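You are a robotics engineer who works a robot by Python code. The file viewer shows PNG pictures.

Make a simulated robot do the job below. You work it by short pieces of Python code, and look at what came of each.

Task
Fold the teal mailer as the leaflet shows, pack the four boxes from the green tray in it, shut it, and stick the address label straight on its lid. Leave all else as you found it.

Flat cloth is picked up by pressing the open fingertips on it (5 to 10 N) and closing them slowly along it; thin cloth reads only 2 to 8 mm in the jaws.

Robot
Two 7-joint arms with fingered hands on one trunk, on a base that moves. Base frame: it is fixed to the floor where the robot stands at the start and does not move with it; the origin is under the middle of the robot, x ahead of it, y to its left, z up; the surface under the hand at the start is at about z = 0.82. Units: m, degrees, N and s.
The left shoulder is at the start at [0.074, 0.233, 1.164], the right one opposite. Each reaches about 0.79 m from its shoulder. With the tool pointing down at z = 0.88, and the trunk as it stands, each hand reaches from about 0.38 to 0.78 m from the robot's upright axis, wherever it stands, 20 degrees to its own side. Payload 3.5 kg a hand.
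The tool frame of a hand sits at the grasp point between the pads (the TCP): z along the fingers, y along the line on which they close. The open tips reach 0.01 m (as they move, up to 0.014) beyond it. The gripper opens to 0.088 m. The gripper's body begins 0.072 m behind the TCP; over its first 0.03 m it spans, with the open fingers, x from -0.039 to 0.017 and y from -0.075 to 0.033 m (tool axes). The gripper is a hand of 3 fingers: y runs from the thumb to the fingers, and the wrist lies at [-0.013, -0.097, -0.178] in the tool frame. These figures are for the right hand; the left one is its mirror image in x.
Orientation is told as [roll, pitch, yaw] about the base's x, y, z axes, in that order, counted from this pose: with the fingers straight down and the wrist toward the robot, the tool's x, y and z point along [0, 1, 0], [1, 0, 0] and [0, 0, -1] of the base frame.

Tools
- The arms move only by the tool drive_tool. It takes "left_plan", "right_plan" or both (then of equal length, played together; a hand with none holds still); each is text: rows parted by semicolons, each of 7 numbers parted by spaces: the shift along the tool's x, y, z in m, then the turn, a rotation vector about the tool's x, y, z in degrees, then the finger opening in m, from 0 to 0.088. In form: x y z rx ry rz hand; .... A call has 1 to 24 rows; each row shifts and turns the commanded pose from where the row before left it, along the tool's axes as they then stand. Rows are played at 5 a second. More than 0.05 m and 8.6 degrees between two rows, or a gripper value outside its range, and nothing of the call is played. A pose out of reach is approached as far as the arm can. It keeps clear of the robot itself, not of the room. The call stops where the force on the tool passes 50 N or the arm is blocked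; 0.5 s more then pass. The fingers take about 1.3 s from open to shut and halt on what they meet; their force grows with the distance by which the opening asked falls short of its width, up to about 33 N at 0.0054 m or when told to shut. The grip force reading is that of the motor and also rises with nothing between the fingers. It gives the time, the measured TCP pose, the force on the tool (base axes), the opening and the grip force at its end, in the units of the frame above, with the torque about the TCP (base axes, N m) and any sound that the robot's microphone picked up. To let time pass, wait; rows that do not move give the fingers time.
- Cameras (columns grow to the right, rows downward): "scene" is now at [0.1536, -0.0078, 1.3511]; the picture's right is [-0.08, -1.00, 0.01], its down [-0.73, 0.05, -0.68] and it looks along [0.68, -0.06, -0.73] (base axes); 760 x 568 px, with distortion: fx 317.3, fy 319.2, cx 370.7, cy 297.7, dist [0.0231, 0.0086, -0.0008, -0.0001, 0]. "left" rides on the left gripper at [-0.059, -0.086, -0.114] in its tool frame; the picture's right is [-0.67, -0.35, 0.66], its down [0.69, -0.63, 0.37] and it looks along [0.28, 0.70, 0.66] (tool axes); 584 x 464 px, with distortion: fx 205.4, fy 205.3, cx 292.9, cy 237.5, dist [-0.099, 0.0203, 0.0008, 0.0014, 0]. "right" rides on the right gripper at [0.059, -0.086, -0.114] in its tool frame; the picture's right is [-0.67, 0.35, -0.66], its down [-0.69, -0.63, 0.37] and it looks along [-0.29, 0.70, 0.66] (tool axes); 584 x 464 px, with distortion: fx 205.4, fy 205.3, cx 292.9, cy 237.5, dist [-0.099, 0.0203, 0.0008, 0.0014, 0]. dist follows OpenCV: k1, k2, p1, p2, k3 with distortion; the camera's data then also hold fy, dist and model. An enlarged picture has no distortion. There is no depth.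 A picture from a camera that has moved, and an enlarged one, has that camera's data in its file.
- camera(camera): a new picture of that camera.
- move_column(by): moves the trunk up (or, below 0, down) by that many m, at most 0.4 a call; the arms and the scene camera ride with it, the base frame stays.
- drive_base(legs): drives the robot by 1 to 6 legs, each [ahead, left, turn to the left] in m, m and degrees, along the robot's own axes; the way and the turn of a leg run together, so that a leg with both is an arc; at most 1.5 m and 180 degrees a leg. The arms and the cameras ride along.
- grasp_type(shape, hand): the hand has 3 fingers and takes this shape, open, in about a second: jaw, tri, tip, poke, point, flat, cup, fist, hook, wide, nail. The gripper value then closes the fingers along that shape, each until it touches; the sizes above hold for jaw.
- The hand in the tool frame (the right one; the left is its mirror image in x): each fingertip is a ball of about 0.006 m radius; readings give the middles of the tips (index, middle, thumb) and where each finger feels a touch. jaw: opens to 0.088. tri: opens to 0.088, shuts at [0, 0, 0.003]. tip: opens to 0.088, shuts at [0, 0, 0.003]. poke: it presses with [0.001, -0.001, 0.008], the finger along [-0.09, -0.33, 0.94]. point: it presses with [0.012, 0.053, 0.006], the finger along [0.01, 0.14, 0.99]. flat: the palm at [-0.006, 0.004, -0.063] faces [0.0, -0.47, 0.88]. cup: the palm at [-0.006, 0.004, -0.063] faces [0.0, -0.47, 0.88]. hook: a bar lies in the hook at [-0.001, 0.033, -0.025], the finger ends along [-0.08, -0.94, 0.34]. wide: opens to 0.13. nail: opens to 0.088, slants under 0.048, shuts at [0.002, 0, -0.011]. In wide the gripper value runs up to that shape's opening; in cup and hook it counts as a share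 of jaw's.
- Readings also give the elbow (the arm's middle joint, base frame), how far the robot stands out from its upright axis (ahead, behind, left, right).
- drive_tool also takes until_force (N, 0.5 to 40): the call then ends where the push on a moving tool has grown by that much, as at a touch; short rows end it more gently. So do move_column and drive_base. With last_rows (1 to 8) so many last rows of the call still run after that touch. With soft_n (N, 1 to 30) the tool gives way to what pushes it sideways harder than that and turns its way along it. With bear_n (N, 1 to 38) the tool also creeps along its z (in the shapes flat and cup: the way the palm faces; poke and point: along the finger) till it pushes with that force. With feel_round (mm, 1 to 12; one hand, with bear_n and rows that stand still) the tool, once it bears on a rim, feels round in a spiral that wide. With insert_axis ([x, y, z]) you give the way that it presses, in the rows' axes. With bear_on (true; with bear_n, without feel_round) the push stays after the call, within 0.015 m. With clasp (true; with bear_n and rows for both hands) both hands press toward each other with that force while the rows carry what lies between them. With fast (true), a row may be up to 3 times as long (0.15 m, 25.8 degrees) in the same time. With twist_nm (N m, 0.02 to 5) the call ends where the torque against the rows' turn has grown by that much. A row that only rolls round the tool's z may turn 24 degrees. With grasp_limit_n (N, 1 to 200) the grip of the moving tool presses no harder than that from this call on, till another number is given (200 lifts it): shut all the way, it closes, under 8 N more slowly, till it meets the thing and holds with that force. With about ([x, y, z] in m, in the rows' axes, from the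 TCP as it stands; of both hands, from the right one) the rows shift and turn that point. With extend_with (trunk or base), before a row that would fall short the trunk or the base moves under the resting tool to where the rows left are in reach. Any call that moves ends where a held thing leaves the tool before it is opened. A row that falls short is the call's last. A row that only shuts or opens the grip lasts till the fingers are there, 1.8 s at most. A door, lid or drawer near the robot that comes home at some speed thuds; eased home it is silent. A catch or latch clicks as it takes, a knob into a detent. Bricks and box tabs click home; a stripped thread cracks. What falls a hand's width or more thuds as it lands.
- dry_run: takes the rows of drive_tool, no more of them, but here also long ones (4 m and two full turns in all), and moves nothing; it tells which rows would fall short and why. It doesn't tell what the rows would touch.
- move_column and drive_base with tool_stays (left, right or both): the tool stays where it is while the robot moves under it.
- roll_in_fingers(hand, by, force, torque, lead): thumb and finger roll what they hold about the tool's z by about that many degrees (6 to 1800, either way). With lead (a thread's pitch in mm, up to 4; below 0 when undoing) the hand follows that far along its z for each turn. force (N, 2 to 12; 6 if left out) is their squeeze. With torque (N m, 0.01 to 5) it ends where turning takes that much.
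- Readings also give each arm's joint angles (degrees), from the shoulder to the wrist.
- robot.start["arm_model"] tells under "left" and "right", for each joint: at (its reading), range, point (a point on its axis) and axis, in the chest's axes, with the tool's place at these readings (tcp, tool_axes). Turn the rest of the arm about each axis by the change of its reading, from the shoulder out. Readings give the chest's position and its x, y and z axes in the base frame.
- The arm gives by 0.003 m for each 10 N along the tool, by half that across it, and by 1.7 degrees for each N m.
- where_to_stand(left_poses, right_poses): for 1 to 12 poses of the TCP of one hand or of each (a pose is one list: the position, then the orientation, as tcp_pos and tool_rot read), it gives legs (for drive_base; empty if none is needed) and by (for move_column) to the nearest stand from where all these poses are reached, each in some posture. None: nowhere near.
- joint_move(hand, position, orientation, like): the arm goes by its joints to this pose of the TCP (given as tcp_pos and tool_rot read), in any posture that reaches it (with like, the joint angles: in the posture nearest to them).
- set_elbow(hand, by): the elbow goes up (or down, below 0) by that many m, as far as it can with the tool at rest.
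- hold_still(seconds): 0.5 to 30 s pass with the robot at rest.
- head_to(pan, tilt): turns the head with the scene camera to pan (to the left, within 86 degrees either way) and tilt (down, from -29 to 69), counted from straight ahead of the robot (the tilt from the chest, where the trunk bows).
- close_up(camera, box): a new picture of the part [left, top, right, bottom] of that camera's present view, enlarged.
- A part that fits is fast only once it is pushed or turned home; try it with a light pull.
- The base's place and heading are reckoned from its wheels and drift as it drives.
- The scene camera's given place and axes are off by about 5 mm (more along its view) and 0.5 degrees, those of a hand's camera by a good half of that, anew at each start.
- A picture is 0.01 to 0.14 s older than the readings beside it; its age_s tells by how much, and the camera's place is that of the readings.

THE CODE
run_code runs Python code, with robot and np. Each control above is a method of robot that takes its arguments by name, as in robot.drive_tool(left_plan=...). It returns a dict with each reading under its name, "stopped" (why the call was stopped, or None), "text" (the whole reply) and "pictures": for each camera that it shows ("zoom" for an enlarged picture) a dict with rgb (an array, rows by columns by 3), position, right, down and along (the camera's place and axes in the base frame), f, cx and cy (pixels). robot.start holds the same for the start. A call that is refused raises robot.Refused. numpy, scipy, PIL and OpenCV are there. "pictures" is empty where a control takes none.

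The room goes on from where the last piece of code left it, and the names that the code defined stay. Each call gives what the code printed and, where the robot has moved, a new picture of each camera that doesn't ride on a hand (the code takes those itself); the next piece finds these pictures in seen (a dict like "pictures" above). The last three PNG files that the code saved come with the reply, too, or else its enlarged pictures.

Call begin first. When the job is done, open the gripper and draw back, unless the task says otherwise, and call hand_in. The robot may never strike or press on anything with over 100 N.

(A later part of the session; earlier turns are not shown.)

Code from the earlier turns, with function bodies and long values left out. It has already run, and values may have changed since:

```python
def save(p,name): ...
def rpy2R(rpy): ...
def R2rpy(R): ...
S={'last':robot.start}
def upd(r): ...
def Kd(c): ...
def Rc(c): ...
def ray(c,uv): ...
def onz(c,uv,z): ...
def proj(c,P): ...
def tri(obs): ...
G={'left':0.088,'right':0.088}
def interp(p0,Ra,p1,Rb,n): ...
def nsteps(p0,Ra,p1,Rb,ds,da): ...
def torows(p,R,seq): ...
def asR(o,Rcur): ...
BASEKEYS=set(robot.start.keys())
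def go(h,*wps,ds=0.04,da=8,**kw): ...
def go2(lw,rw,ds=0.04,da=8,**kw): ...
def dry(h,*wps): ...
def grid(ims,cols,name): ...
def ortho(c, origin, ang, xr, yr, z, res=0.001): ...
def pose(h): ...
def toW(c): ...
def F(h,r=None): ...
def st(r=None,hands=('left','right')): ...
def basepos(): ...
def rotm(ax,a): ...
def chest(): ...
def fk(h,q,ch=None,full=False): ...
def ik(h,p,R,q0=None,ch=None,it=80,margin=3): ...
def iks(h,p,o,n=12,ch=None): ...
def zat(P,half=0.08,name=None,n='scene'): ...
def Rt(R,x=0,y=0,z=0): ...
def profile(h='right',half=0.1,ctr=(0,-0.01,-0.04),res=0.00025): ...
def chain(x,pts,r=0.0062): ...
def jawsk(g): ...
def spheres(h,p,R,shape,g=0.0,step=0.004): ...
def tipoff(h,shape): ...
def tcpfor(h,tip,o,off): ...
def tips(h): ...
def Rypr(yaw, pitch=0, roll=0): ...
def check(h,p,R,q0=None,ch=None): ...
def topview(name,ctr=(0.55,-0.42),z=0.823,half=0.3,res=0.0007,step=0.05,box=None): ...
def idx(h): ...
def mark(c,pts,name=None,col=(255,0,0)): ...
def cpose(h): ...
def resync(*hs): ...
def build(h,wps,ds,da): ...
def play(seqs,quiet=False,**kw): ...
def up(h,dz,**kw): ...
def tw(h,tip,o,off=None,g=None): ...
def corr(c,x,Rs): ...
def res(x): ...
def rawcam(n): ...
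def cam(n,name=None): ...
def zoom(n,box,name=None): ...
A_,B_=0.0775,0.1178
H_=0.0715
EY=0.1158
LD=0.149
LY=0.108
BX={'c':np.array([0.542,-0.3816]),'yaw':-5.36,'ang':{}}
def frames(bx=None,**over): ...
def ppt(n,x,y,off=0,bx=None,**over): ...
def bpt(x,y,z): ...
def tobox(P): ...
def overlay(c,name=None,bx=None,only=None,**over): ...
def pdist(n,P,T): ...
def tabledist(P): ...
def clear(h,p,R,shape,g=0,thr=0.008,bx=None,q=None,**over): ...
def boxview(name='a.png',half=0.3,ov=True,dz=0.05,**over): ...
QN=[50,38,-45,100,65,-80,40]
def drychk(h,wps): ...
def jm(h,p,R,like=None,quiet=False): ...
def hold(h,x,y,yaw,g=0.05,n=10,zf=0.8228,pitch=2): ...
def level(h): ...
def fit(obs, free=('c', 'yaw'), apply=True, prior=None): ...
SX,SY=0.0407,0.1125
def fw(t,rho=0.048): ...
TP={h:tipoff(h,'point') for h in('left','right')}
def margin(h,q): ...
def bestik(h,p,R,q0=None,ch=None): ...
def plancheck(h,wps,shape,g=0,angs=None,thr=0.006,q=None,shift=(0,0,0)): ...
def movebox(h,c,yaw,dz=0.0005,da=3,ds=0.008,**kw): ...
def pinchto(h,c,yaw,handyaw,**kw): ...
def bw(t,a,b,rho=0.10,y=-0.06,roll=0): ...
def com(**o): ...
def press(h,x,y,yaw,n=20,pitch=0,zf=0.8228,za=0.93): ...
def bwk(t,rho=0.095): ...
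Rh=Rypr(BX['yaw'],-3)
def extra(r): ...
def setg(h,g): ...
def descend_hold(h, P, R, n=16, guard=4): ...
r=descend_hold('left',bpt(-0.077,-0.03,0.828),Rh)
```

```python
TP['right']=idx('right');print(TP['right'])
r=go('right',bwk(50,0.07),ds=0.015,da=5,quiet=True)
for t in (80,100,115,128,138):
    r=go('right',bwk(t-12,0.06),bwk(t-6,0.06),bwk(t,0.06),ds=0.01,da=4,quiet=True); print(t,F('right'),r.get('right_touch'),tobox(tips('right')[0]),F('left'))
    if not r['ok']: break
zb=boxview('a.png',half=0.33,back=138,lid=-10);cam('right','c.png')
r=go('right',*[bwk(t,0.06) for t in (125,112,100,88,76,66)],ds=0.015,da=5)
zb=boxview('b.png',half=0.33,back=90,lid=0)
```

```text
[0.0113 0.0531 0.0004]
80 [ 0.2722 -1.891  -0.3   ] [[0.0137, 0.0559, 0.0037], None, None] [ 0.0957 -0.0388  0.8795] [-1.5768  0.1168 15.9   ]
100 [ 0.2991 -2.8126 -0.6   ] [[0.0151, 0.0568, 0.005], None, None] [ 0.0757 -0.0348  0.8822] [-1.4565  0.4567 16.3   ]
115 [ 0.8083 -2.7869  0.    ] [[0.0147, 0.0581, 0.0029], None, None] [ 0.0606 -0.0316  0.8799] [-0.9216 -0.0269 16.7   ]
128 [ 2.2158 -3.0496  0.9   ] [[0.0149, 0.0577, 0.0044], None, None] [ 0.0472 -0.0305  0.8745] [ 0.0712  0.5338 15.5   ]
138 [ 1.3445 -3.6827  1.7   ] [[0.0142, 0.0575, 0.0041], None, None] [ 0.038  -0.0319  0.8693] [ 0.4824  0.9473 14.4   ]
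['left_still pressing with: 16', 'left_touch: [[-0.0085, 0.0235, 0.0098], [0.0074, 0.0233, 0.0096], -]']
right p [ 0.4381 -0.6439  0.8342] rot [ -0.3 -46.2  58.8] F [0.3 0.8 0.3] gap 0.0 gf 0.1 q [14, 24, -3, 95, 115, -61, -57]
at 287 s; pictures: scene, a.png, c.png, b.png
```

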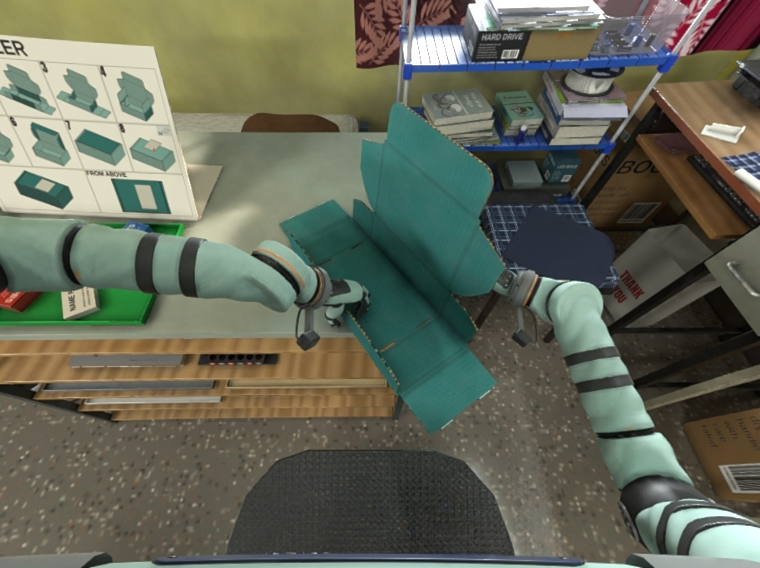

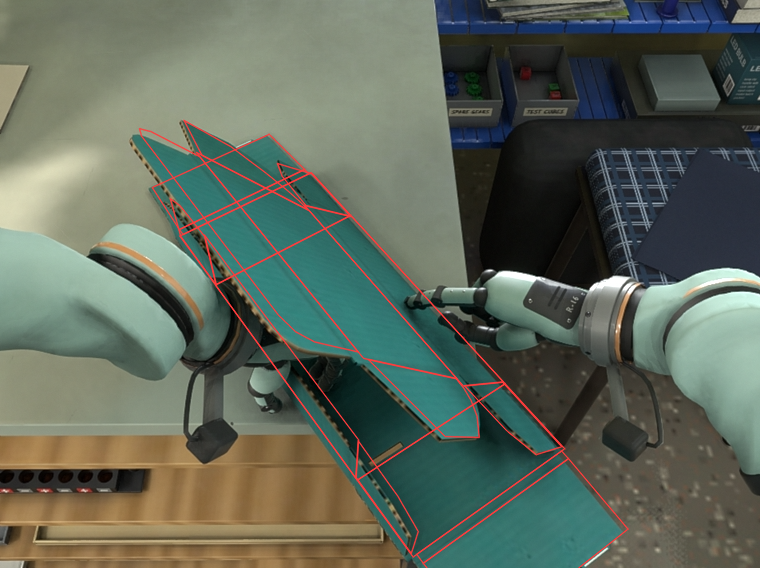

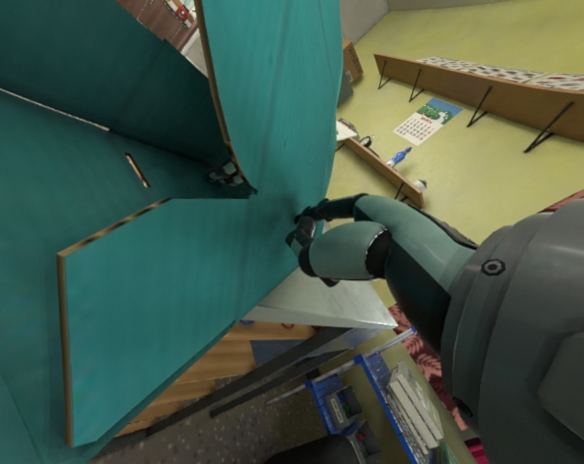

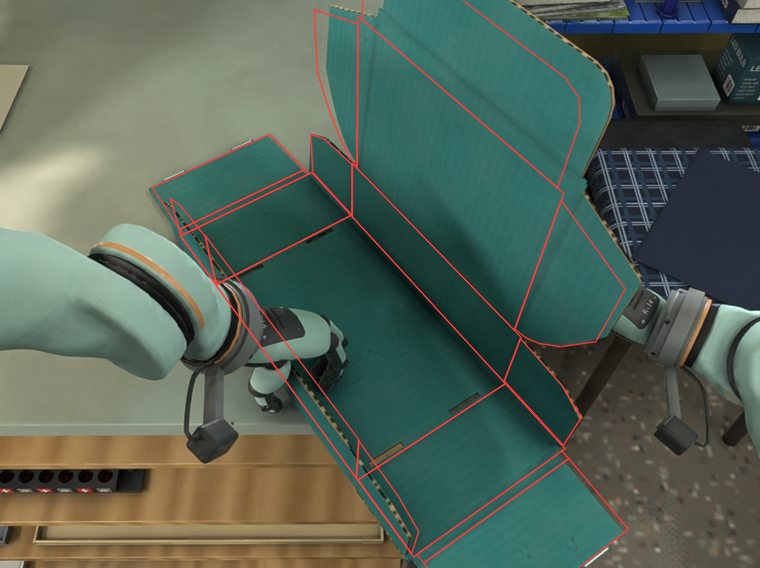

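```python
fit([(zb,'earBR',A_+H_-0.018,-EY-0.073,(582,418)),(zb,'earBL',A_+H_-0.018,EY+0.073,(313,135)),(zb,'lid',A_+H_+LD,-LY,(585,180)),(zb,'wingR',A_+H_+0.122,-LY-0.062,(641,283)),(zb,'wingL',A_+H_+0.122,LY+0.062,(329,8))],('back','lid'))
resync('left');r=up('left',0.006,quiet=True)
r=go('left',(bpt(-0.077,0.025,0.841),Rh),ds=0.012,until_force=4,quiet=True)
r=descend_hold('left',bpt(-0.077,0.025,0.828),Rh)
def earw(h,name,t,relyaw,pitch,rho=0.056,hz=0.04,roll=0):
    sx=-1 if name[3]=='F' else 1; sy=1 if name[4]=='L' else -1
    return tw(h,ppt(name,sx*(A_+hz),sy*(EY+rho),-0.0076,**{name:t}),Rypr(relyaw+BX['yaw'],pitch,roll),TP[h])
KB=np.array([(-20,118,40),(0,118,40),(45,108,35),(90,92,25),(135,85,15)])
def eb(t): return earw('right','earBR',t,*[np.interp(t,KB[:,0],KB[:,i]) for i in (1,2)])
ts=[-15,0,30,60,90,115,135]
plancheck('right',[eb(t) for t in ts],'point',angs=[dict(earBR=max(t,0)) for t in ts],q=S['last']['right_joint angles'])
KF=np.array([(-20,75,10),(0,75,10),(45,80,10),(90,90,10),(135,95,5)])
def ef(t): return earw('right','earFR',t,*[np.interp(t,KF[:,0],KF[:,i]) for i in (1,2)],hz=0.048)
for sh in (0,-0.08):
    plancheck('right',[ef(t) for t in ts],'point',angs=[dict(earFR=max(t,0),earBR=85) for t in ts],q=QN,shift=(sh,0,0))
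```

```text
fit [ 0.4174 -0.4958] -55.4 {'front': np.float64(91.5), 'back': np.float64(89.1), 'lid': np.float64(-5.2)} res [-0.3 -1.3 -2.4 -2.  -1.   1.5  0.  -2.9 -0.7 -3.4]
['left_touch: [[-0.0085, 0.0234, 0.0102], -, -]', "stopped in row 2 (left hand): the force on the tool changed by as much as was asked; the commanded pose now lies on the row's line, as far along as the tool got"]
['left_mean force: [1.49, -0.2, 13.62]', 'left_still pressing with: 16', 'left_touch: [[-0.0088, 0.0228, 0.0103], [0.007, 0.0204, 0.01], -]', 'right_mean force: [-0.1, 0.2, -0.2]']
left p [ 0.3929 -0.4174  0.833 ] rot [ -0.1   2.9 -55.1] F [ 1.7  1.1 15.7] gap 0.034 gf 0.1 q [78, 55, -87, 112, 70, -46, 44]
[[-0.0564  0.0192  0.8289]
 [-0.0568  0.0336  0.8282]
 [-0.101   0.0243  0.832 ]]
0 e0.000 [-4, 35, 3, 109, 125, -69, -57] elb [-0.04 -0.91  0.9 ] []
1 e0.000 [-6, 34, 3, 111, 123, -67, -56] elb [-0.05 -0.9   0.9 ] ['index-earBR -0']
2 e0.000 [-12, 32, 0, 122, 106, -57, -47] elb [-0.08 -0.89  0.9 ] ['index-earBR -1']
3 e0.000 [-14, 28, -5, 132, 77, -53, -26] elb [-0.09 -0.87  0.89] ['index-earBR -1']
4 e0.000 [-12, 15, -11, 139, 51, -67, -2] elb [-0.09 -0.81  0.86] ['index-earBR -1']
5 e0.000 [-5, 9, -13, 138, 44, -81, 10] elb [-0.05 -0.77  0.85] ['index-earBR -1']
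6 e0.000 [1, 6, -14, 136, 42, -91, 17] elb [-0.02 -0.75  0.84] ['index-earBR -1']
0 e0.036 [-54, -20, -56, 141, -20, -60, -3] elb [-0.22 -0.58  0.98] []
1 e0.043 [-51, -20, -53, 141, -18, -61, -3] elb [-0.22 -0.58  0.97] ['index-earFR -1']
2 e0.053 [-37, -20, -40, 141, -3, -74, -3] elb [-0.17 -0.6   0.92] ['index-earFR -1']
3 e0.044 [-18, -20, -20, 141, 27, -98, -1] elb [-0.1  -0.62  0.88] ['index-earFR -1']
4 e0.019 [-8, -20, -11, 141, 43, -111, -1] elb [-0.06 -0.62  0.87] ['index-earFR -2']
5 e0.000 [6, 9, -22, 141, 51, -111, 32] elb [ 0.01 -0.77  0.84] ['index-earFR -2']
6 e0.000 [11, 7, -22, 137, 53, -116, 34] elb [ 0.04 -0.75  0.85] ['index-earFR -2']
0 e0.005 [-20, -20, -36, 141, 5, -92, 12] elb [-0.19 -0.61  0.89] []
1 e0.009 [-18, -20, -33, 141, 8, -94, 11] elb [-0.18 -0.61  0.88] ['index-earFR -1']
2 e0.008 [-11, -20, -21, 141, 22, -100, 7] elb [-0.15 -0.62  0.87] ['index-earFR -1']
3 e0.000 [17, 33, -34, 140, 43, -96, 58] elb [-0.01 -0.88  0.89] ['index-earFR -1']
4 e0.000 [22, 37, -32, 133, 50, -87, 49] elb [ 0.02 -0.89  0.91] ['index-earFR -2']
5 e0.000 [29, 35, -33, 127, 56, -90, 48] elb [ 0.05 -0.88  0.92] ['index-earFR -2']
6 e0.000 [34, 33, -35, 123, 60, -92, 48] elb [ 0.08 -0.86  0.92] ['index-earFR -2']
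at 293 s; pictures: scene
```

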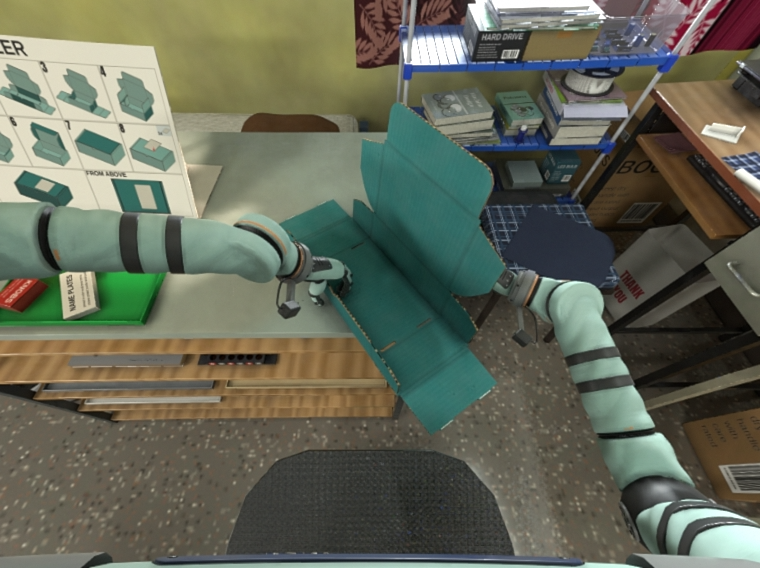

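```python
r=go('right',tw('right',bpt(0.16,-0.20,0.88),None),tw('right',bpt(0.24,-0.24,0.90),Rypr(55,35)),quiet=True)
resync('left');r=up('left',0.11,quiet=True)
r=upd(robot.drive_base(legs=[[-0.13,0,0]]));resync();print(basepos(),extra(r))
zb=boxview('a.png',half=0.3)
```

```text
(array([-0.1897, -0.4917,  0.    ]), 0.09999999999999964) []
at 298 s; pictures: scene, a.png
```

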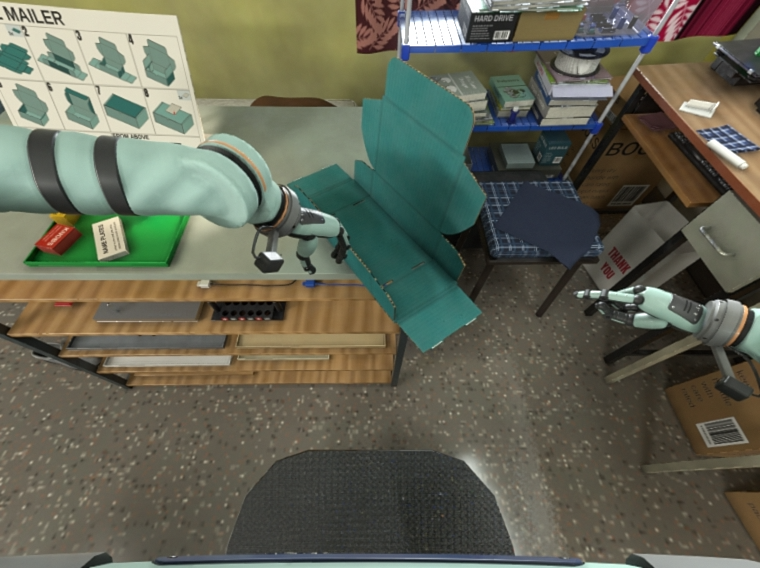

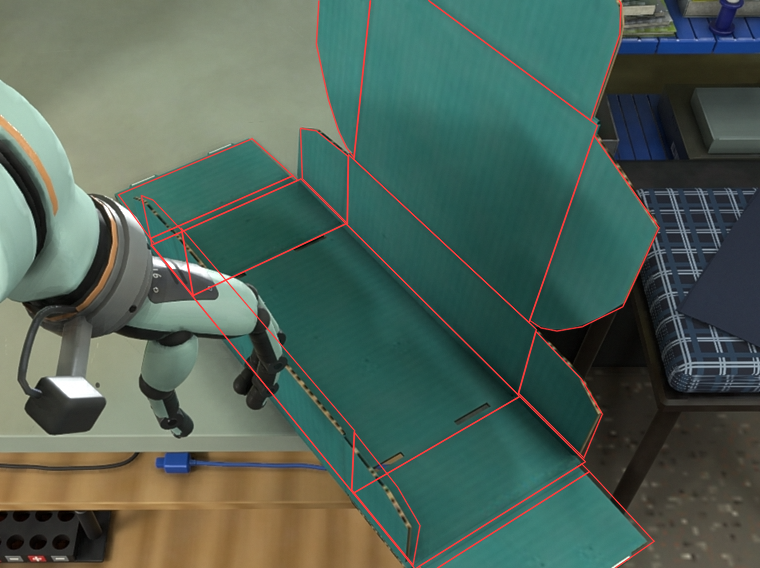

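```python
BX['ang']['front']=90
setg('left',0.034)
r=go('left',(bpt(-0.078,0.025,0.93),Rh),(bpt(-0.078,0.025,0.91),Rh),quiet=True);print(tobox(tips('left')))
r=descend_hold('left',bpt(-0.078,0.025,0.828),Rh)
TP['right']=idx('right')
drychk('right',[eb(t) for t in (-25,0,45,90,134)])
r=go('right',tw('right',bpt(0.14,-0.19,0.865),eb(-20)[1]),eb(-20),ds=0.025)
def sweep(h,f,ts,**kw):
    r=go(h,*[f(t) for t in ts],ds=0.01,da=4,quiet=True,**kw)
    print(ts[-1],'F',np.round(F(h),1),r.get(h+'_touch'),tobox(tips(h)[0]),np.round(r[h+'_joint angles']).astype(int).tolist())
    assert r['ok']
    return r
sweep('right',eb,[-10,0,10,20,30,40]);sweep('right',eb,[50,60,70,80,90])
zb=boxview('a.png',half=0.22,earBR=90)
```

```text
[[-0.0534  0.0199  0.9056]
 [-0.0544  0.0336  0.9054]
 [-0.0988  0.0249  0.9092]]
['left_touch: [[-0.008, 0.0238, 0.0103], -, -]', "stopped in row 9 (left hand): the force on the tool changed by as much as was asked; the commanded pose now lies on the row's line, as far along as the tool got"]
['left_mean force: [0.91, -0.06, 14.0]', 'left_still pressing with: 16', 'left_touch: [[-0.0083, 0.0236, 0.0102], [0.0076, 0.0211, 0.0098], -]', 'right_mean force: [-0.03, -0.02, -0.03]']
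left p [ 0.3935 -0.4188  0.8336] rot [ -0.1   1.7 -55.2] F [ 0.9  0.4 16.5] gap 0.0335 gf 0.1 q [79, 42, -81, 77, 100, -44, 5]
[[-0.0547  0.0195  0.8299]
 [-0.0542  0.0342  0.8294]
 [-0.0995  0.024   0.8322]]
every row is in reach
right fingertips at the last pose, as now bent (base frame): [[0.217, -0.641, 0.863], [0.156, -0.679, 0.894], [0.186, -0.646, 0.878]]
['left_still pressing with: 16', 'left_touch: [[-0.0081, 0.0241, 0.0099], [0.0084, 0.022, 0.0099], -]']
right p [ 0.3317 -0.7142  0.8292] rot [  0.  -39.9  62.8] F [0.  0.  0.6] gap 0.0 gf 0.1 q [21, 34, -2, 82, 126, -72, -58]
40 F [-0.9 -0.9  0.5] [[0.0157, 0.0578, 0.0045], None, None] [ 0.0479 -0.1626  0.8626] [11, 33, -7, 104, 101, -54, -41]
90 F [-1.2 -0.8  0. ] [[0.0088, 0.0578, 0.0047], None, None] [ 0.0218 -0.1224  0.8637] [13, 22, -12, 117, 54, -63, 4]
at 314 s; pictures: scene, a.png
```

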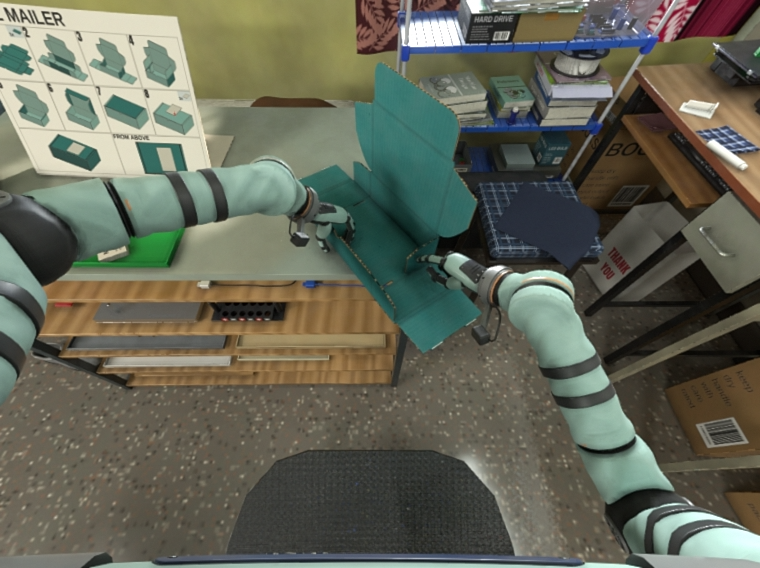

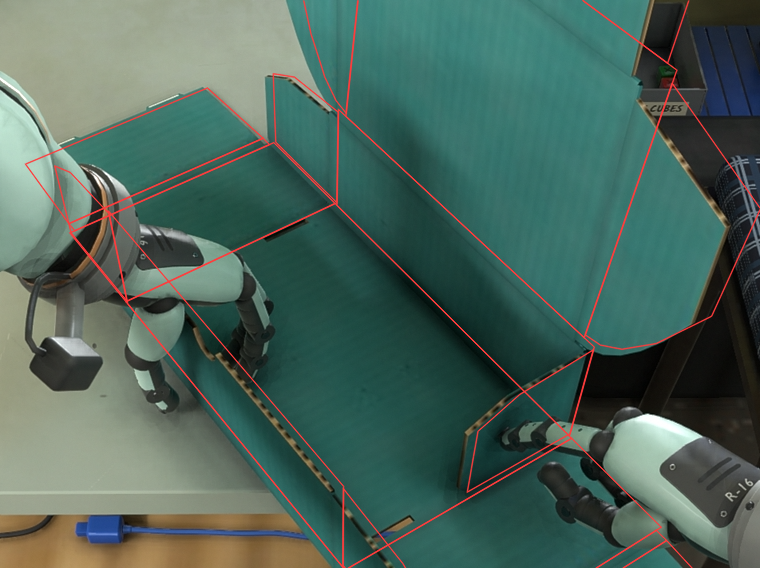

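```python
sweep('right',eb,[100,110,118,126,134])
za=boxview('a.png',half=0.22,earBR=134)
sweep('right',eb,[120,105,90,75,60])
zb=boxview('b.png',half=0.22,earBR=85)
```

```text
134 F [-1.8  0.8  1.2] [[0.009, 0.0576, 0.004], None, None] [ 0.0327 -0.0814  0.8631] [24, 15, -13, 112, 46, -82, 22]
60 F [ 0.9 -0.5 -0.6] None [ 0.0343 -0.1501  0.8623] [11, 34, -12, 111, 79, -48, -22]
at 318 s; pictures: scene, a.png, b.png
```

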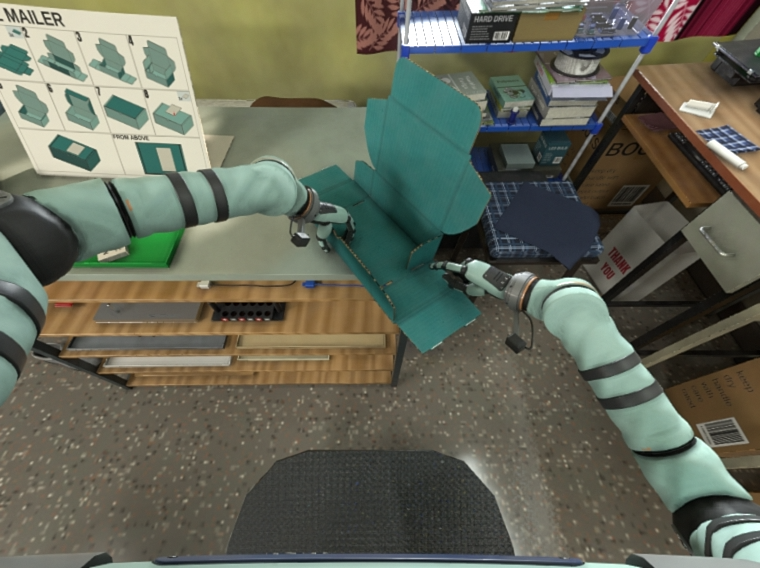

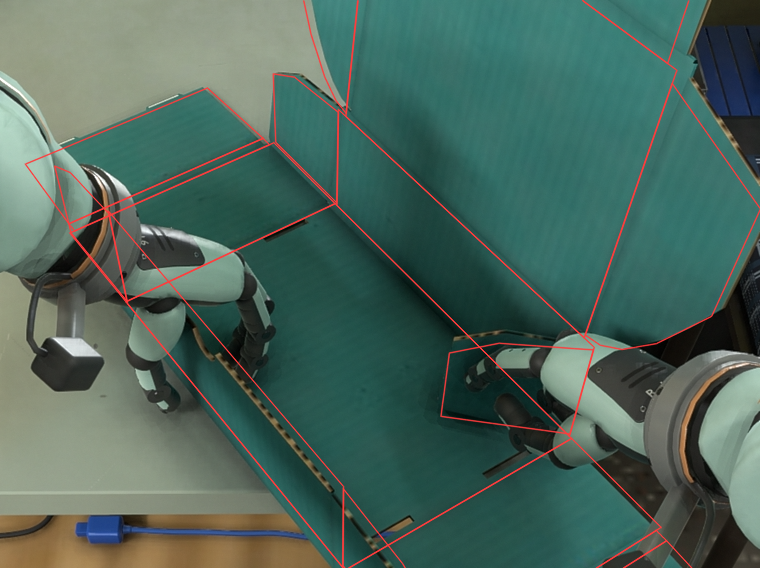

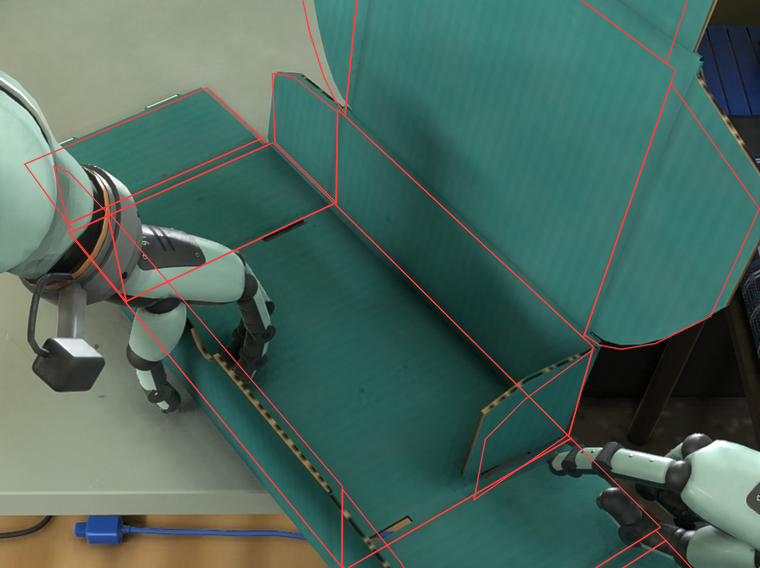

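```python
BX['ang'].update(earBR=95,back=87,lid=-6)
fit([(zb,'earBR',A_+H_-0.018,-EY-0.073,(484,413)),(zb,'earBR',A_+0.002,-EY-0.073,(464,473)),(zb,'earBL',A_+H_-0.018,EY+0.073,(274,73)),(zb,'lid',A_+H_+LD,-LY,(702,57))],('back','lid','earBR'))
w=[tw('right',bpt(0.02,-0.21,0.91),Rypr(90+BX['yaw'],20)),tw('right',bpt(-0.115,-0.19,0.92),ef(-20)[1]),tw('right',bpt(-0.11,-0.172,0.872),ef(-20)[1])]
drychk('right',w+[ef(t) for t in (0,45,90,126)])
r=go('right',*w[:2],ds=0.03)
assert r['ok']
r=go('right',w[2],ds=0.012,until_force=3)
assert r['ok']
sweep('right',ef,[-10,0,10,20,30,40]);sweep('right',ef,[50,60,70,80,90]);sweep('right',ef,[100,110,118,126])
za=boxview('a.png',half=0.22,earFR=126)
sweep('right',ef,[112,98,84,70,55])
zb=boxview('b.png',half=0.22,earFR=88)
```

```text
fit [ 0.4174 -0.4958] -55.4 {'front': 90, 'back': np.float64(83.7), 'lid': np.float64(-3.4), 'earBR': np.float64(93.8)} res [-1.6 -0.7 -0.6  2.6  3.2 -1.6  0.3  1.1]
right hand would fall short: row 2, 3 (row 2: joint 4 at its end (1 is at the shoulder); short by 0.091 m and 11.0 degrees; another posture of the arm reaches the last pose; with extend_with the robot looks for a place from which the rows are in reach)
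right fingertips at the last pose, as now bent (base frame): [[0.191, -0.589, 0.87], [0.142, -0.632, 0.912], [0.163, -0.597, 0.89]]
['left_still pressing with: 16', 'left_touch: [[-0.0087, 0.0199, 0.0094], [0.0068, 0.0223, 0.0095], -]', "right hand out of reach, approached as far as the arm can: row 7 (row 7: the arm would meet the robot's body; short by 0.015 m and 2.0 degrees)"]
right p [ 0.1934 -0.6143  0.9006] rot [  0.5 -15.9  28.6] F [ 0.  -0.5  0. ] gap 0.0806 gf 0.1 q [4, -6, -7, 144, 48, -110, 18]
Traceback (most recent call last):
  File "code56", line 7, in <module>
    assert r['ok']
           ~^^^^^^
AssertionError
at 320 s; pictures: scene
```

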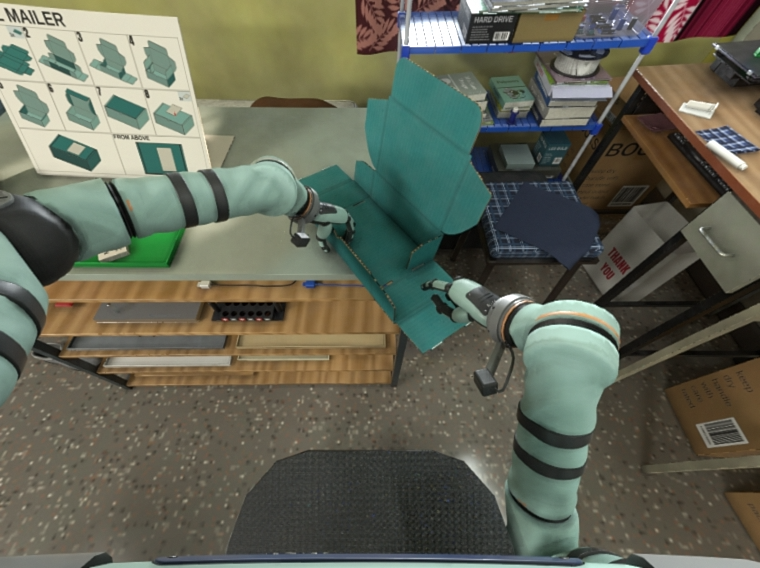

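```python
def dryok(h,wps):
    seq=build(h,wps,10,170);ok=True
    t=robot.dry_run(**{h+'_plan':'; '.join(torows(*cpose(h),seq))})['text']
    if 'every row is in reach' not in t: print(t[:400]);return False
    return True
KF=np.array([(-20,108,8),(0,108,8),(45,105,8),(90,100,8),(135,100,5)])
plancheck('right',[ef(t) for t in ts],'point',angs=[dict(earFR=max(t,0)) for t in ts],q=S['last']['right_joint angles'])
w=[tw('right',bpt(-0.02,-0.21,0.915),ef(-20)[1]),tw('right',bpt(-0.108,-0.18,0.915),ef(-20)[1]),tw('right',bpt(-0.106,-0.172,0.872),ef(-20)[1])]
assert dryok('right',w+[ef(t) for t in (0,45,90,126)])
r=go('right',*w[:2],ds=0.03)
assert r['ok']
r=go('right',w[2],ds=0.012,until_force=3)
assert r['ok']
sweep('right',ef,[-10,0,10,20,30,40]);sweep('right',ef,[50,60,70,80,90]);sweep('right',ef,[100,110,118,126])
za=boxview('a.png',half=0.22,earFR=126)
sweep('right',ef,[112,98,84,70,55])
zb=boxview('b.png',half=0.22,earFR=88)
```

```text
0 e0.000 [13, -2, -10, 129, 65, -118, 12] elb [-0.08 -0.71  0.85] []
1 e0.000 [14, -1, -7, 128, 67, -118, 11] elb [-0.08 -0.72  0.85] ['index-earFR -3']
2 e0.000 [16, 1, -3, 126, 69, -118, 11] elb [-0.07 -0.73  0.85] ['index-earFR -3']
3 e0.000 [19, 1, -1, 122, 67, -116, 10] elb [-0.05 -0.73  0.85] ['index-earFR -3']
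4 e0.000 [22, -1, -1, 117, 62, -112, 10] elb [-0.03 -0.72  0.86] ['index-earFR -3']
5 e0.000 [27, -2, -2, 112, 59, -112, 11] elb [-0.01 -0.71  0.87] ['index-earFR -3']
6 e0.000 [29, -3, -3, 109, 57, -112, 12] elb [-0.   -0.7   0.87] ['index-earFR -2']
['left_still pressing with: 16', 'left_touch: [[-0.009, 0.0267, 0.0102], [0.0068, 0.0224, 0.0111], -]']
right p [ 0.1835 -0.557   0.9062] rot [-0.1 -7.8 52.2] F [ 0.4 -0.6 -0.5] gap 0.0806 gf 0.1 q [21, 13, -17, 137, 74, -120, 34]
['left_still pressing with: 16', 'left_touch: [[-0.0087, 0.0259, 0.0103], -, -]']
right p [ 0.1928 -0.5543  0.8622] rot [ 0.  -8.  52.7] F [-0.7 -0.4 -0.4] gap 0.0806 gf 0.0 q [16, 14, -20, 131, 65, -106, 22]
40 F [-3.2  1.9 -1.2] [[0.0111, 0.0565, 0.0028], None, None] [-0.0508 -0.165   0.8701] [19, 19, -13, 126, 71, -103, 19]
90 F [-0.8 -1.2  0.9] [[0.0045, 0.0593, 0.004], None, None] [-0.0164 -0.1209  0.8699] [24, 16, -12, 118, 65, -101, 20]
126 F [ 0.1 -0.5  0. ] [[0.0167, 0.0565, 0.004], None, None] [-0.0275 -0.0884  0.8688] [31, 14, -14, 111, 64, -102, 22]
55 F [-0.5  0.2  0.2] None [-0.0368 -0.1526  0.8694] [20, 18, -12, 124, 70, -102, 18]
at 331 s; pictures: scene, a.png, b.png
```

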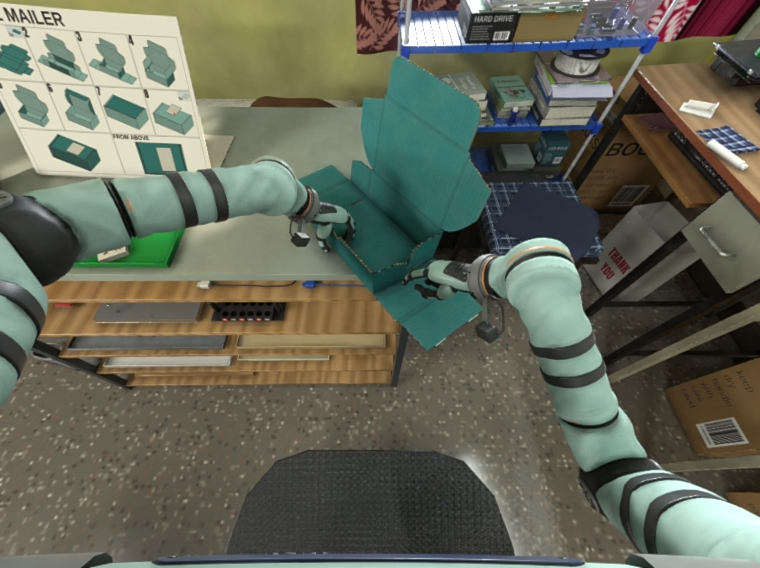

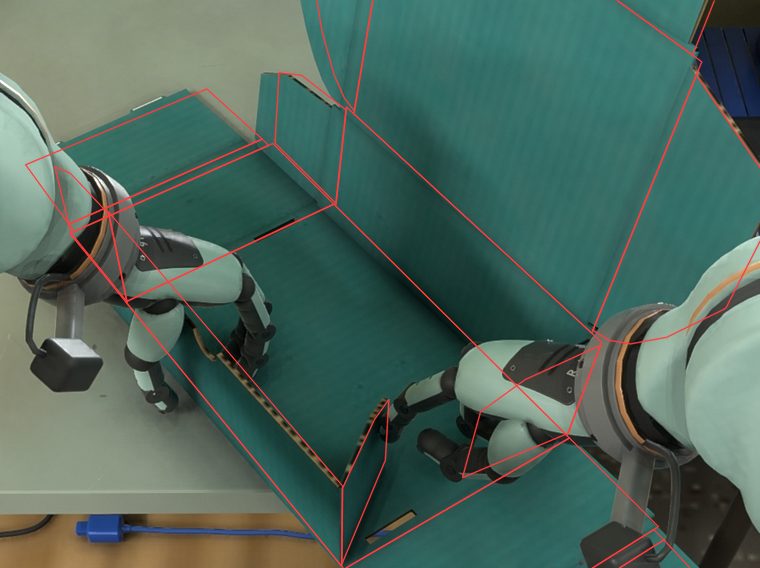

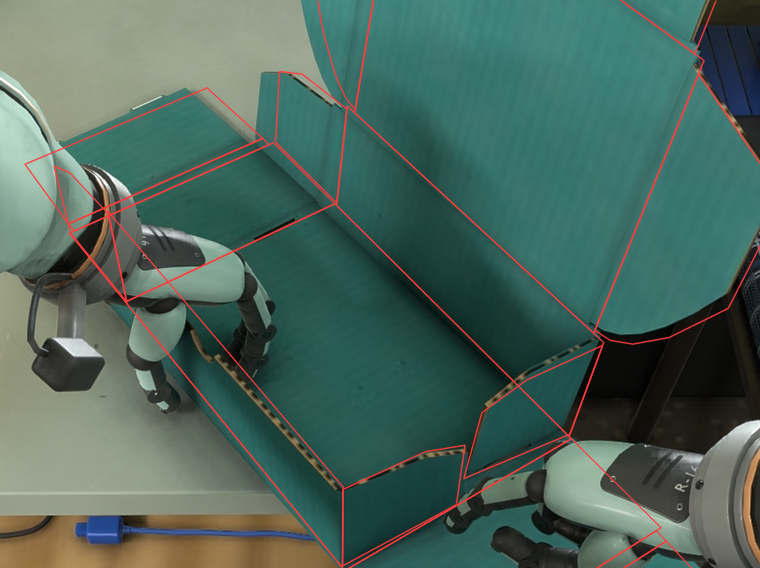

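```python
BX['ang']['earFR']=87
fit([(zb,'inL',0.071,0.2673,(188,89)),(zb,'front',-A_-H_,-EY,(343,488)),(zb,'floor',A_,-B_,(571,435)),(zb,'floor',SX,SY,(275,229)),(zb,'earBL',A_+H_-0.018,EY+0.073,(261,73))],('c','yaw','back'))
r=go('right',tw('right',bpt(-0.02,-0.20,0.93),None),tw('right',[0.25,-0.80,1.0],Rypr(40,10)),quiet=True)
def pinchfront(h,y,fromabove=True):
    R=Rypr(BX['yaw'],0);P=ppt('front',-A_-0.04,y,0)
    if fromabove:
        setg(h,0.034)
        r=go(h,(P+[0,0,0.06],R),quiet=True);assert r['ok']
    r=go(h,(P,R),ds=0.012,until_force=4,quiet=True);assert r['ok']
    r=go(h,(None,None,0.0,1),(None,None,0.0,2));print(tobox(tips(h)))
resync('left');r=up('left',0.01,quiet=True)
pinchfront('left',0.03,False)
r=pinchto('left',(0.425,-0.47),-25,-15)
r=pinchto('left',(0.425,-0.46),-2,10)
BX['c']=np.array([0.425,-0.46]);BX['yaw']=-2
zb=boxview('a.png',half=0.33)
```

```text
fit [ 0.4171 -0.4917] -53.5 {'front': 90, 'back': np.float64(84.3), 'lid': np.float64(-3.4), 'earBR': np.float64(93.8), 'earFR': 87} res [-0.1  1.3  0.5 -0.6 -2.9 -1.5  2.5  1.8 -0.  -0.1]
['left_mean force: [-0.06, -0.24, 0.21]', 'left_touch: [[-0.0045, 0.0002, 0.003], [0.0091, -0.0002, 0.0035], [-0.0003, -0.0031, 0.0019]]', 'right_mean force: [-0.05, 0.21, 0.14]']
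left p [ 0.3942 -0.4094  0.8573] rot [  0.1   1.2 -54. ] F [-0.2 -0.1 -0.1] gap 0.0001 gf 33.4 q [80, 46, -81, 81, 99, -45, 9]
[[-0.0765  0.0258  0.8552]
 [-0.0775  0.039   0.8545]
 [-0.0852  0.0313  0.8549]]
['left_touch: [[-0.0044, -0.0011, 0.0031], [0.0088, 0.0005, 0.003], [0.0004, -0.004, 0.0023]]']
left p [ 0.3666 -0.4084  0.8579] rot [  0.3   0.3 -15.1] F [-0.2 -0.8 -0.4] gap 0.0001 gf 33.1 q [81, 47, -84, 99, 64, -66, 88]
['left_touch: [[-0.006, -0.0013, 0.0028], [0.0091, 0.0001, 0.0032], [-0.0003, -0.0042, 0.002]]']
left p [ 0.3294 -0.4451  0.8582] rot [0.6 0.1 9.9] F [0.2 0.8 0.1] gap 0.0001 gf 32.6 q [85, 36, -86, 102, 72, -97, 132]
at 344 s; pictures: scene, a.png
```

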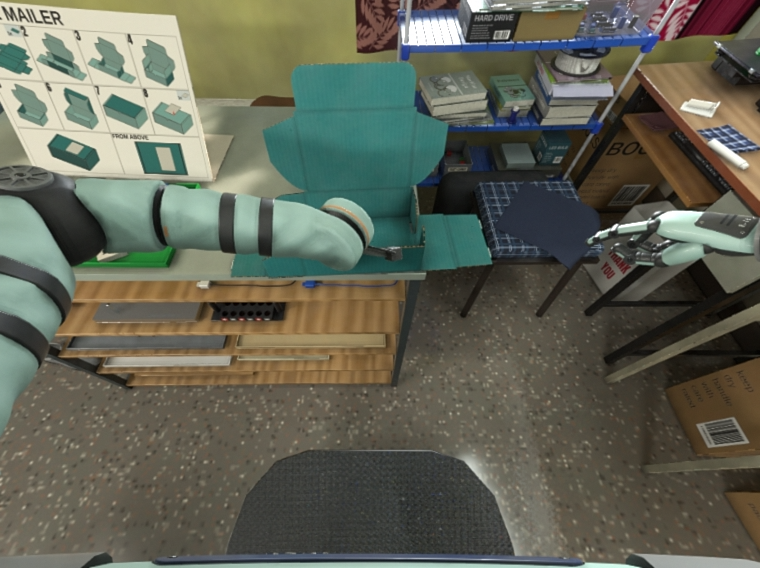

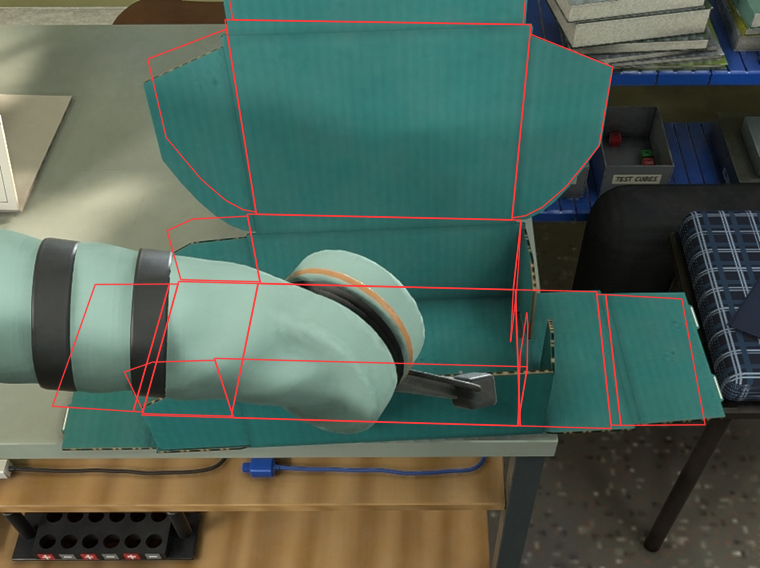

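```python
setg('left',0.034);r=up('left',0.07,quiet=True)
r=go('left',([0.33,-0.18,0.97],Rypr(-30)),quiet=True)
r=upd(robot.drive_base(legs=[[0,0.07,0]]));resync();print(basepos(),extra(r))
r=upd(robot.grasp_type(shape='jaw',hand='right'));G['right']=0.088
BX['c']=np.array([0.41,-0.468]);BX['yaw']=4
zb=boxview('a.png',half=0.3,ov=False)
```

```text
(array([-0.1859, -0.4225,  0.    ]), 0.09999999999999964) []
at 351 s; pictures: scene, a.png
```

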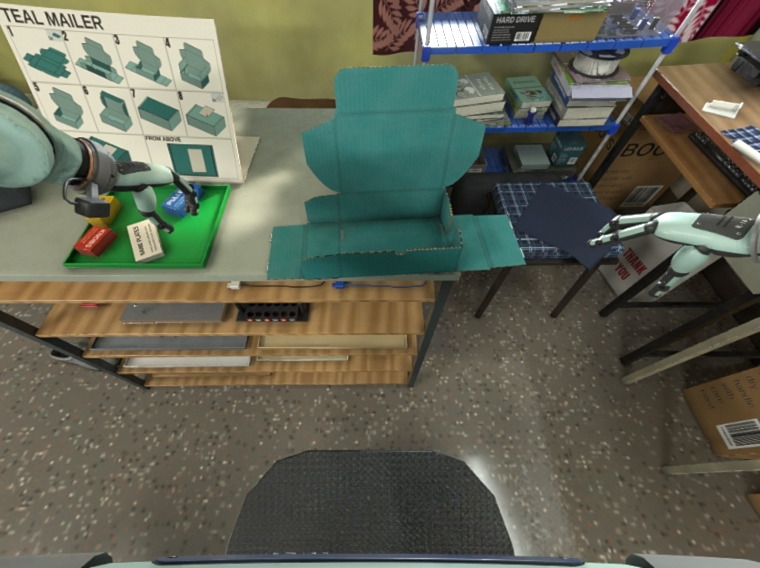

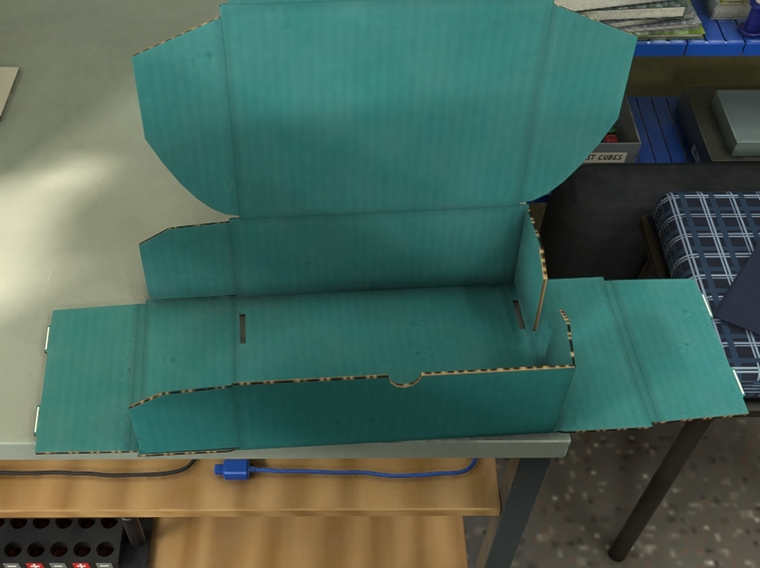

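```python
fit([(zb,'floor',SX,SY,(243,329),0.001),(zb,'floor',SX,-SY,(519,315),0.001),(zb,'inL',0.071,0.2673,(53,311)),(zb,'inL',-0.071,0.2673,(36,452)),(zb,'front',-A_-H_,-EY,(574,366)),(zb,'front',-A_-H_,EY,(232,387)),(zb,'back',A_+H_,-EY,(527,204)),(zb,'back',A_+H_,EY,(230,220)),(zb,'wingL',A_+H_+0.122,LY+0.062,(134,54)),(zb,'wingR',A_+H_+0.122,-LY-0.062,(636,37)),(zb,'earBR',A_+H_-0.018,-EY-0.073,(545,280)),(zb,'earFR',-A_-H_+0.018,-EY-0.073,(561,310))],('c','yaw','front','back','lid','earBR','earFR'))
P=ppt('front',-A_-0.04,-0.03,0)
r=go('right',(P+[0,-0.1,0.10],Rypr(25),0.034),quiet=True);st(hands=['right'])
pinchfront('right',-0.03)
r=pinchto('right',(0.41,-0.45),25,31)
r=pinchto('right',(0.405,-0.43),45,51)
BX['c']=np.array([0.405,-0.43]);BX['yaw']=45
zb=boxview('a.png',half=0.33)
```

```text
fit [ 0.4053 -0.4713] 3.9 {'front': np.float64(91.0), 'back': np.float64(80.6), 'lid': np.float64(-0.8), 'earBR': np.float64(90.9), 'earFR': np.float64(82.2)} res [-0.4 -0.3  0.2  0.   0.1  0.4 -1.5  0.6  0.8  1.  -0.1 -1.4  1.6  1.  -0.  -1.  -2.2  0.5  1.3 -2.  -0.  -0.2  0.  -0.5]
right p [ 0.332  -0.6063  0.9608] rot [-0.  -0.1 25.2] F [ 1.1 -0.  -1. ] gap 0.0332 gf 0.1 q [43, 37, -13, 114, 83, -115, 54]
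['left_mean force: [0.08, -0.2, -0.07]', 'right_mean force: [-0.03, -0.02, 0.04]', 'right_touch: [[0.0053, -0.0009, 0.0034], [-0.0069, -0.0009, 0.0011], [0.0, -0.003, 0.0014]]']
right p [ 0.3302 -0.5074  0.8613] rot [-0.2 -0.1  3.6] F [0.3 0.5 0. ] gap 0.0 gf 32.9 q [43, 23, -34, 107, 51, -113, 82]
[[-0.0763 -0.0255  0.8585]
 [-0.0758 -0.0378  0.8604]
 [-0.0844 -0.0311  0.8594]]
['right_touch: [[0.0054, -0.0013, 0.0023], [-0.0057, -0.0004, 0.0011], [0.0012, -0.0033, 0.002]]']
right p [ 0.3539 -0.5108  0.8616] rot [ 0.1  0.  30.5] F [0.1 0.  0.9] gap 0.0 gf 32.8 q [46, 31, -33, 100, 64, -90, 46]
['right_touch: [[0.0062, -0.0013, 0.0029], [-0.0064, -0.0013, 0.0019], [0.0027, -0.0041, 0.0022]]']
right p [ 0.3906 -0.4936  0.8623] rot [-0.1 -0.1 50.9] F [ 0.1 -0.1 -0.9] gap 0.0 gf 32.5 q [54, 29, -33, 83, 78, -82, 14]
at 365 s; pictures: scene, a.png
```

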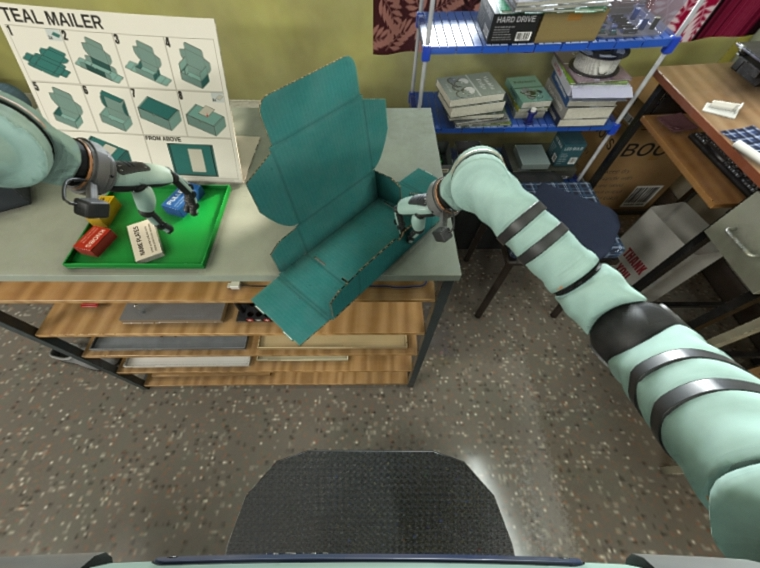

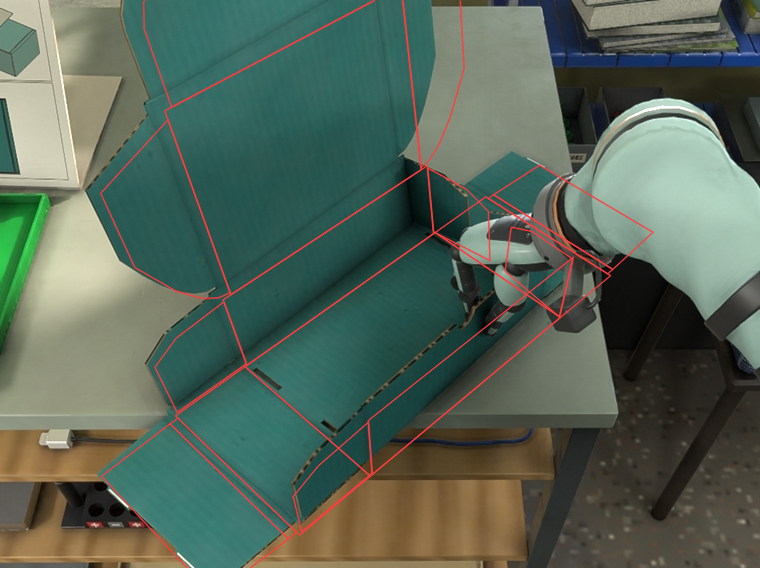

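```python
fit([(zb,'floor',SX,SY,(268,379),0.001),(zb,'inL',0.071,0.2673,(98,470)),(zb,'inR',0.071,-0.2673,(512,152)),(zb,'back',A_+H_,-EY,(405,157)),(zb,'wingL',A_+H_+0.122,LY+0.062,(87,190)),(zb,'earBL',A_+H_-0.018,EY+0.073,(146,363)),(zb,'earFL',-A_-H_+0.018,EY+0.073,(293,487)),(zb,'earBL',A_+0.002,EY+0.073,(171,412))],('c','yaw','front','back','lid'))
setg('right',0.034)
Rh=Rypr(BX['yaw'],-3)
r=go('right',(bpt(-0.077,-0.025,0.85),Rh),ds=0.01,until_force=4,quiet=True)
r=descend_hold('right',bpt(-0.077,-0.025,0.828),Rh)
z1=zat(bpt(0.09,0.15,0.95),0.12,'a.png')
r=upd(robot.hold_still(seconds=30))
z2=zat(bpt(0.09,0.15,0.95),0.12,'b.png')
```

```text
fit [ 0.4187 -0.4185] 48.2 {'front': np.float64(89.2), 'back': np.float64(81.1), 'lid': np.float64(-1.7), 'earBR': np.float64(90.9), 'earFR': np.float64(82.2)} res [-0.2 -0.2 -0.9  4.2  1.4 -0.3  0.4 -2.   0.  -0.1  0.2  0.8  0.8 -0.9 -1.8 -2.9]
['right_touch: [[0.0083, 0.0247, 0.0101], -, -]', "stopped in row 3 (right hand): the force on the tool changed by as much as was asked; the commanded pose now lies on the row's line, as far along as the tool got"]
['left_mean force: [-0.03, 0.15, -0.09]', 'right_mean force: [2.05, -1.7, 13.74]', 'right_still pressing with: 16', 'right_touch: [[0.0081, 0.0228, 0.0093], [-0.0057, 0.0211, 0.0104], -]']
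right p [ 0.3869 -0.4919  0.8338] rot [-0.1  2.1 48. ] F [ 1.3 -1.1 16.2] gap 0.0349 gf 0.1 q [53, 27, -35, 81, 74, -80, 16]
[[-0.0544 -0.0198  0.8303]
 [-0.0533 -0.0347  0.8299]
 [-0.0998 -0.0256  0.8322]]
at 401 s; pictures: scene, a.png, b.png
```

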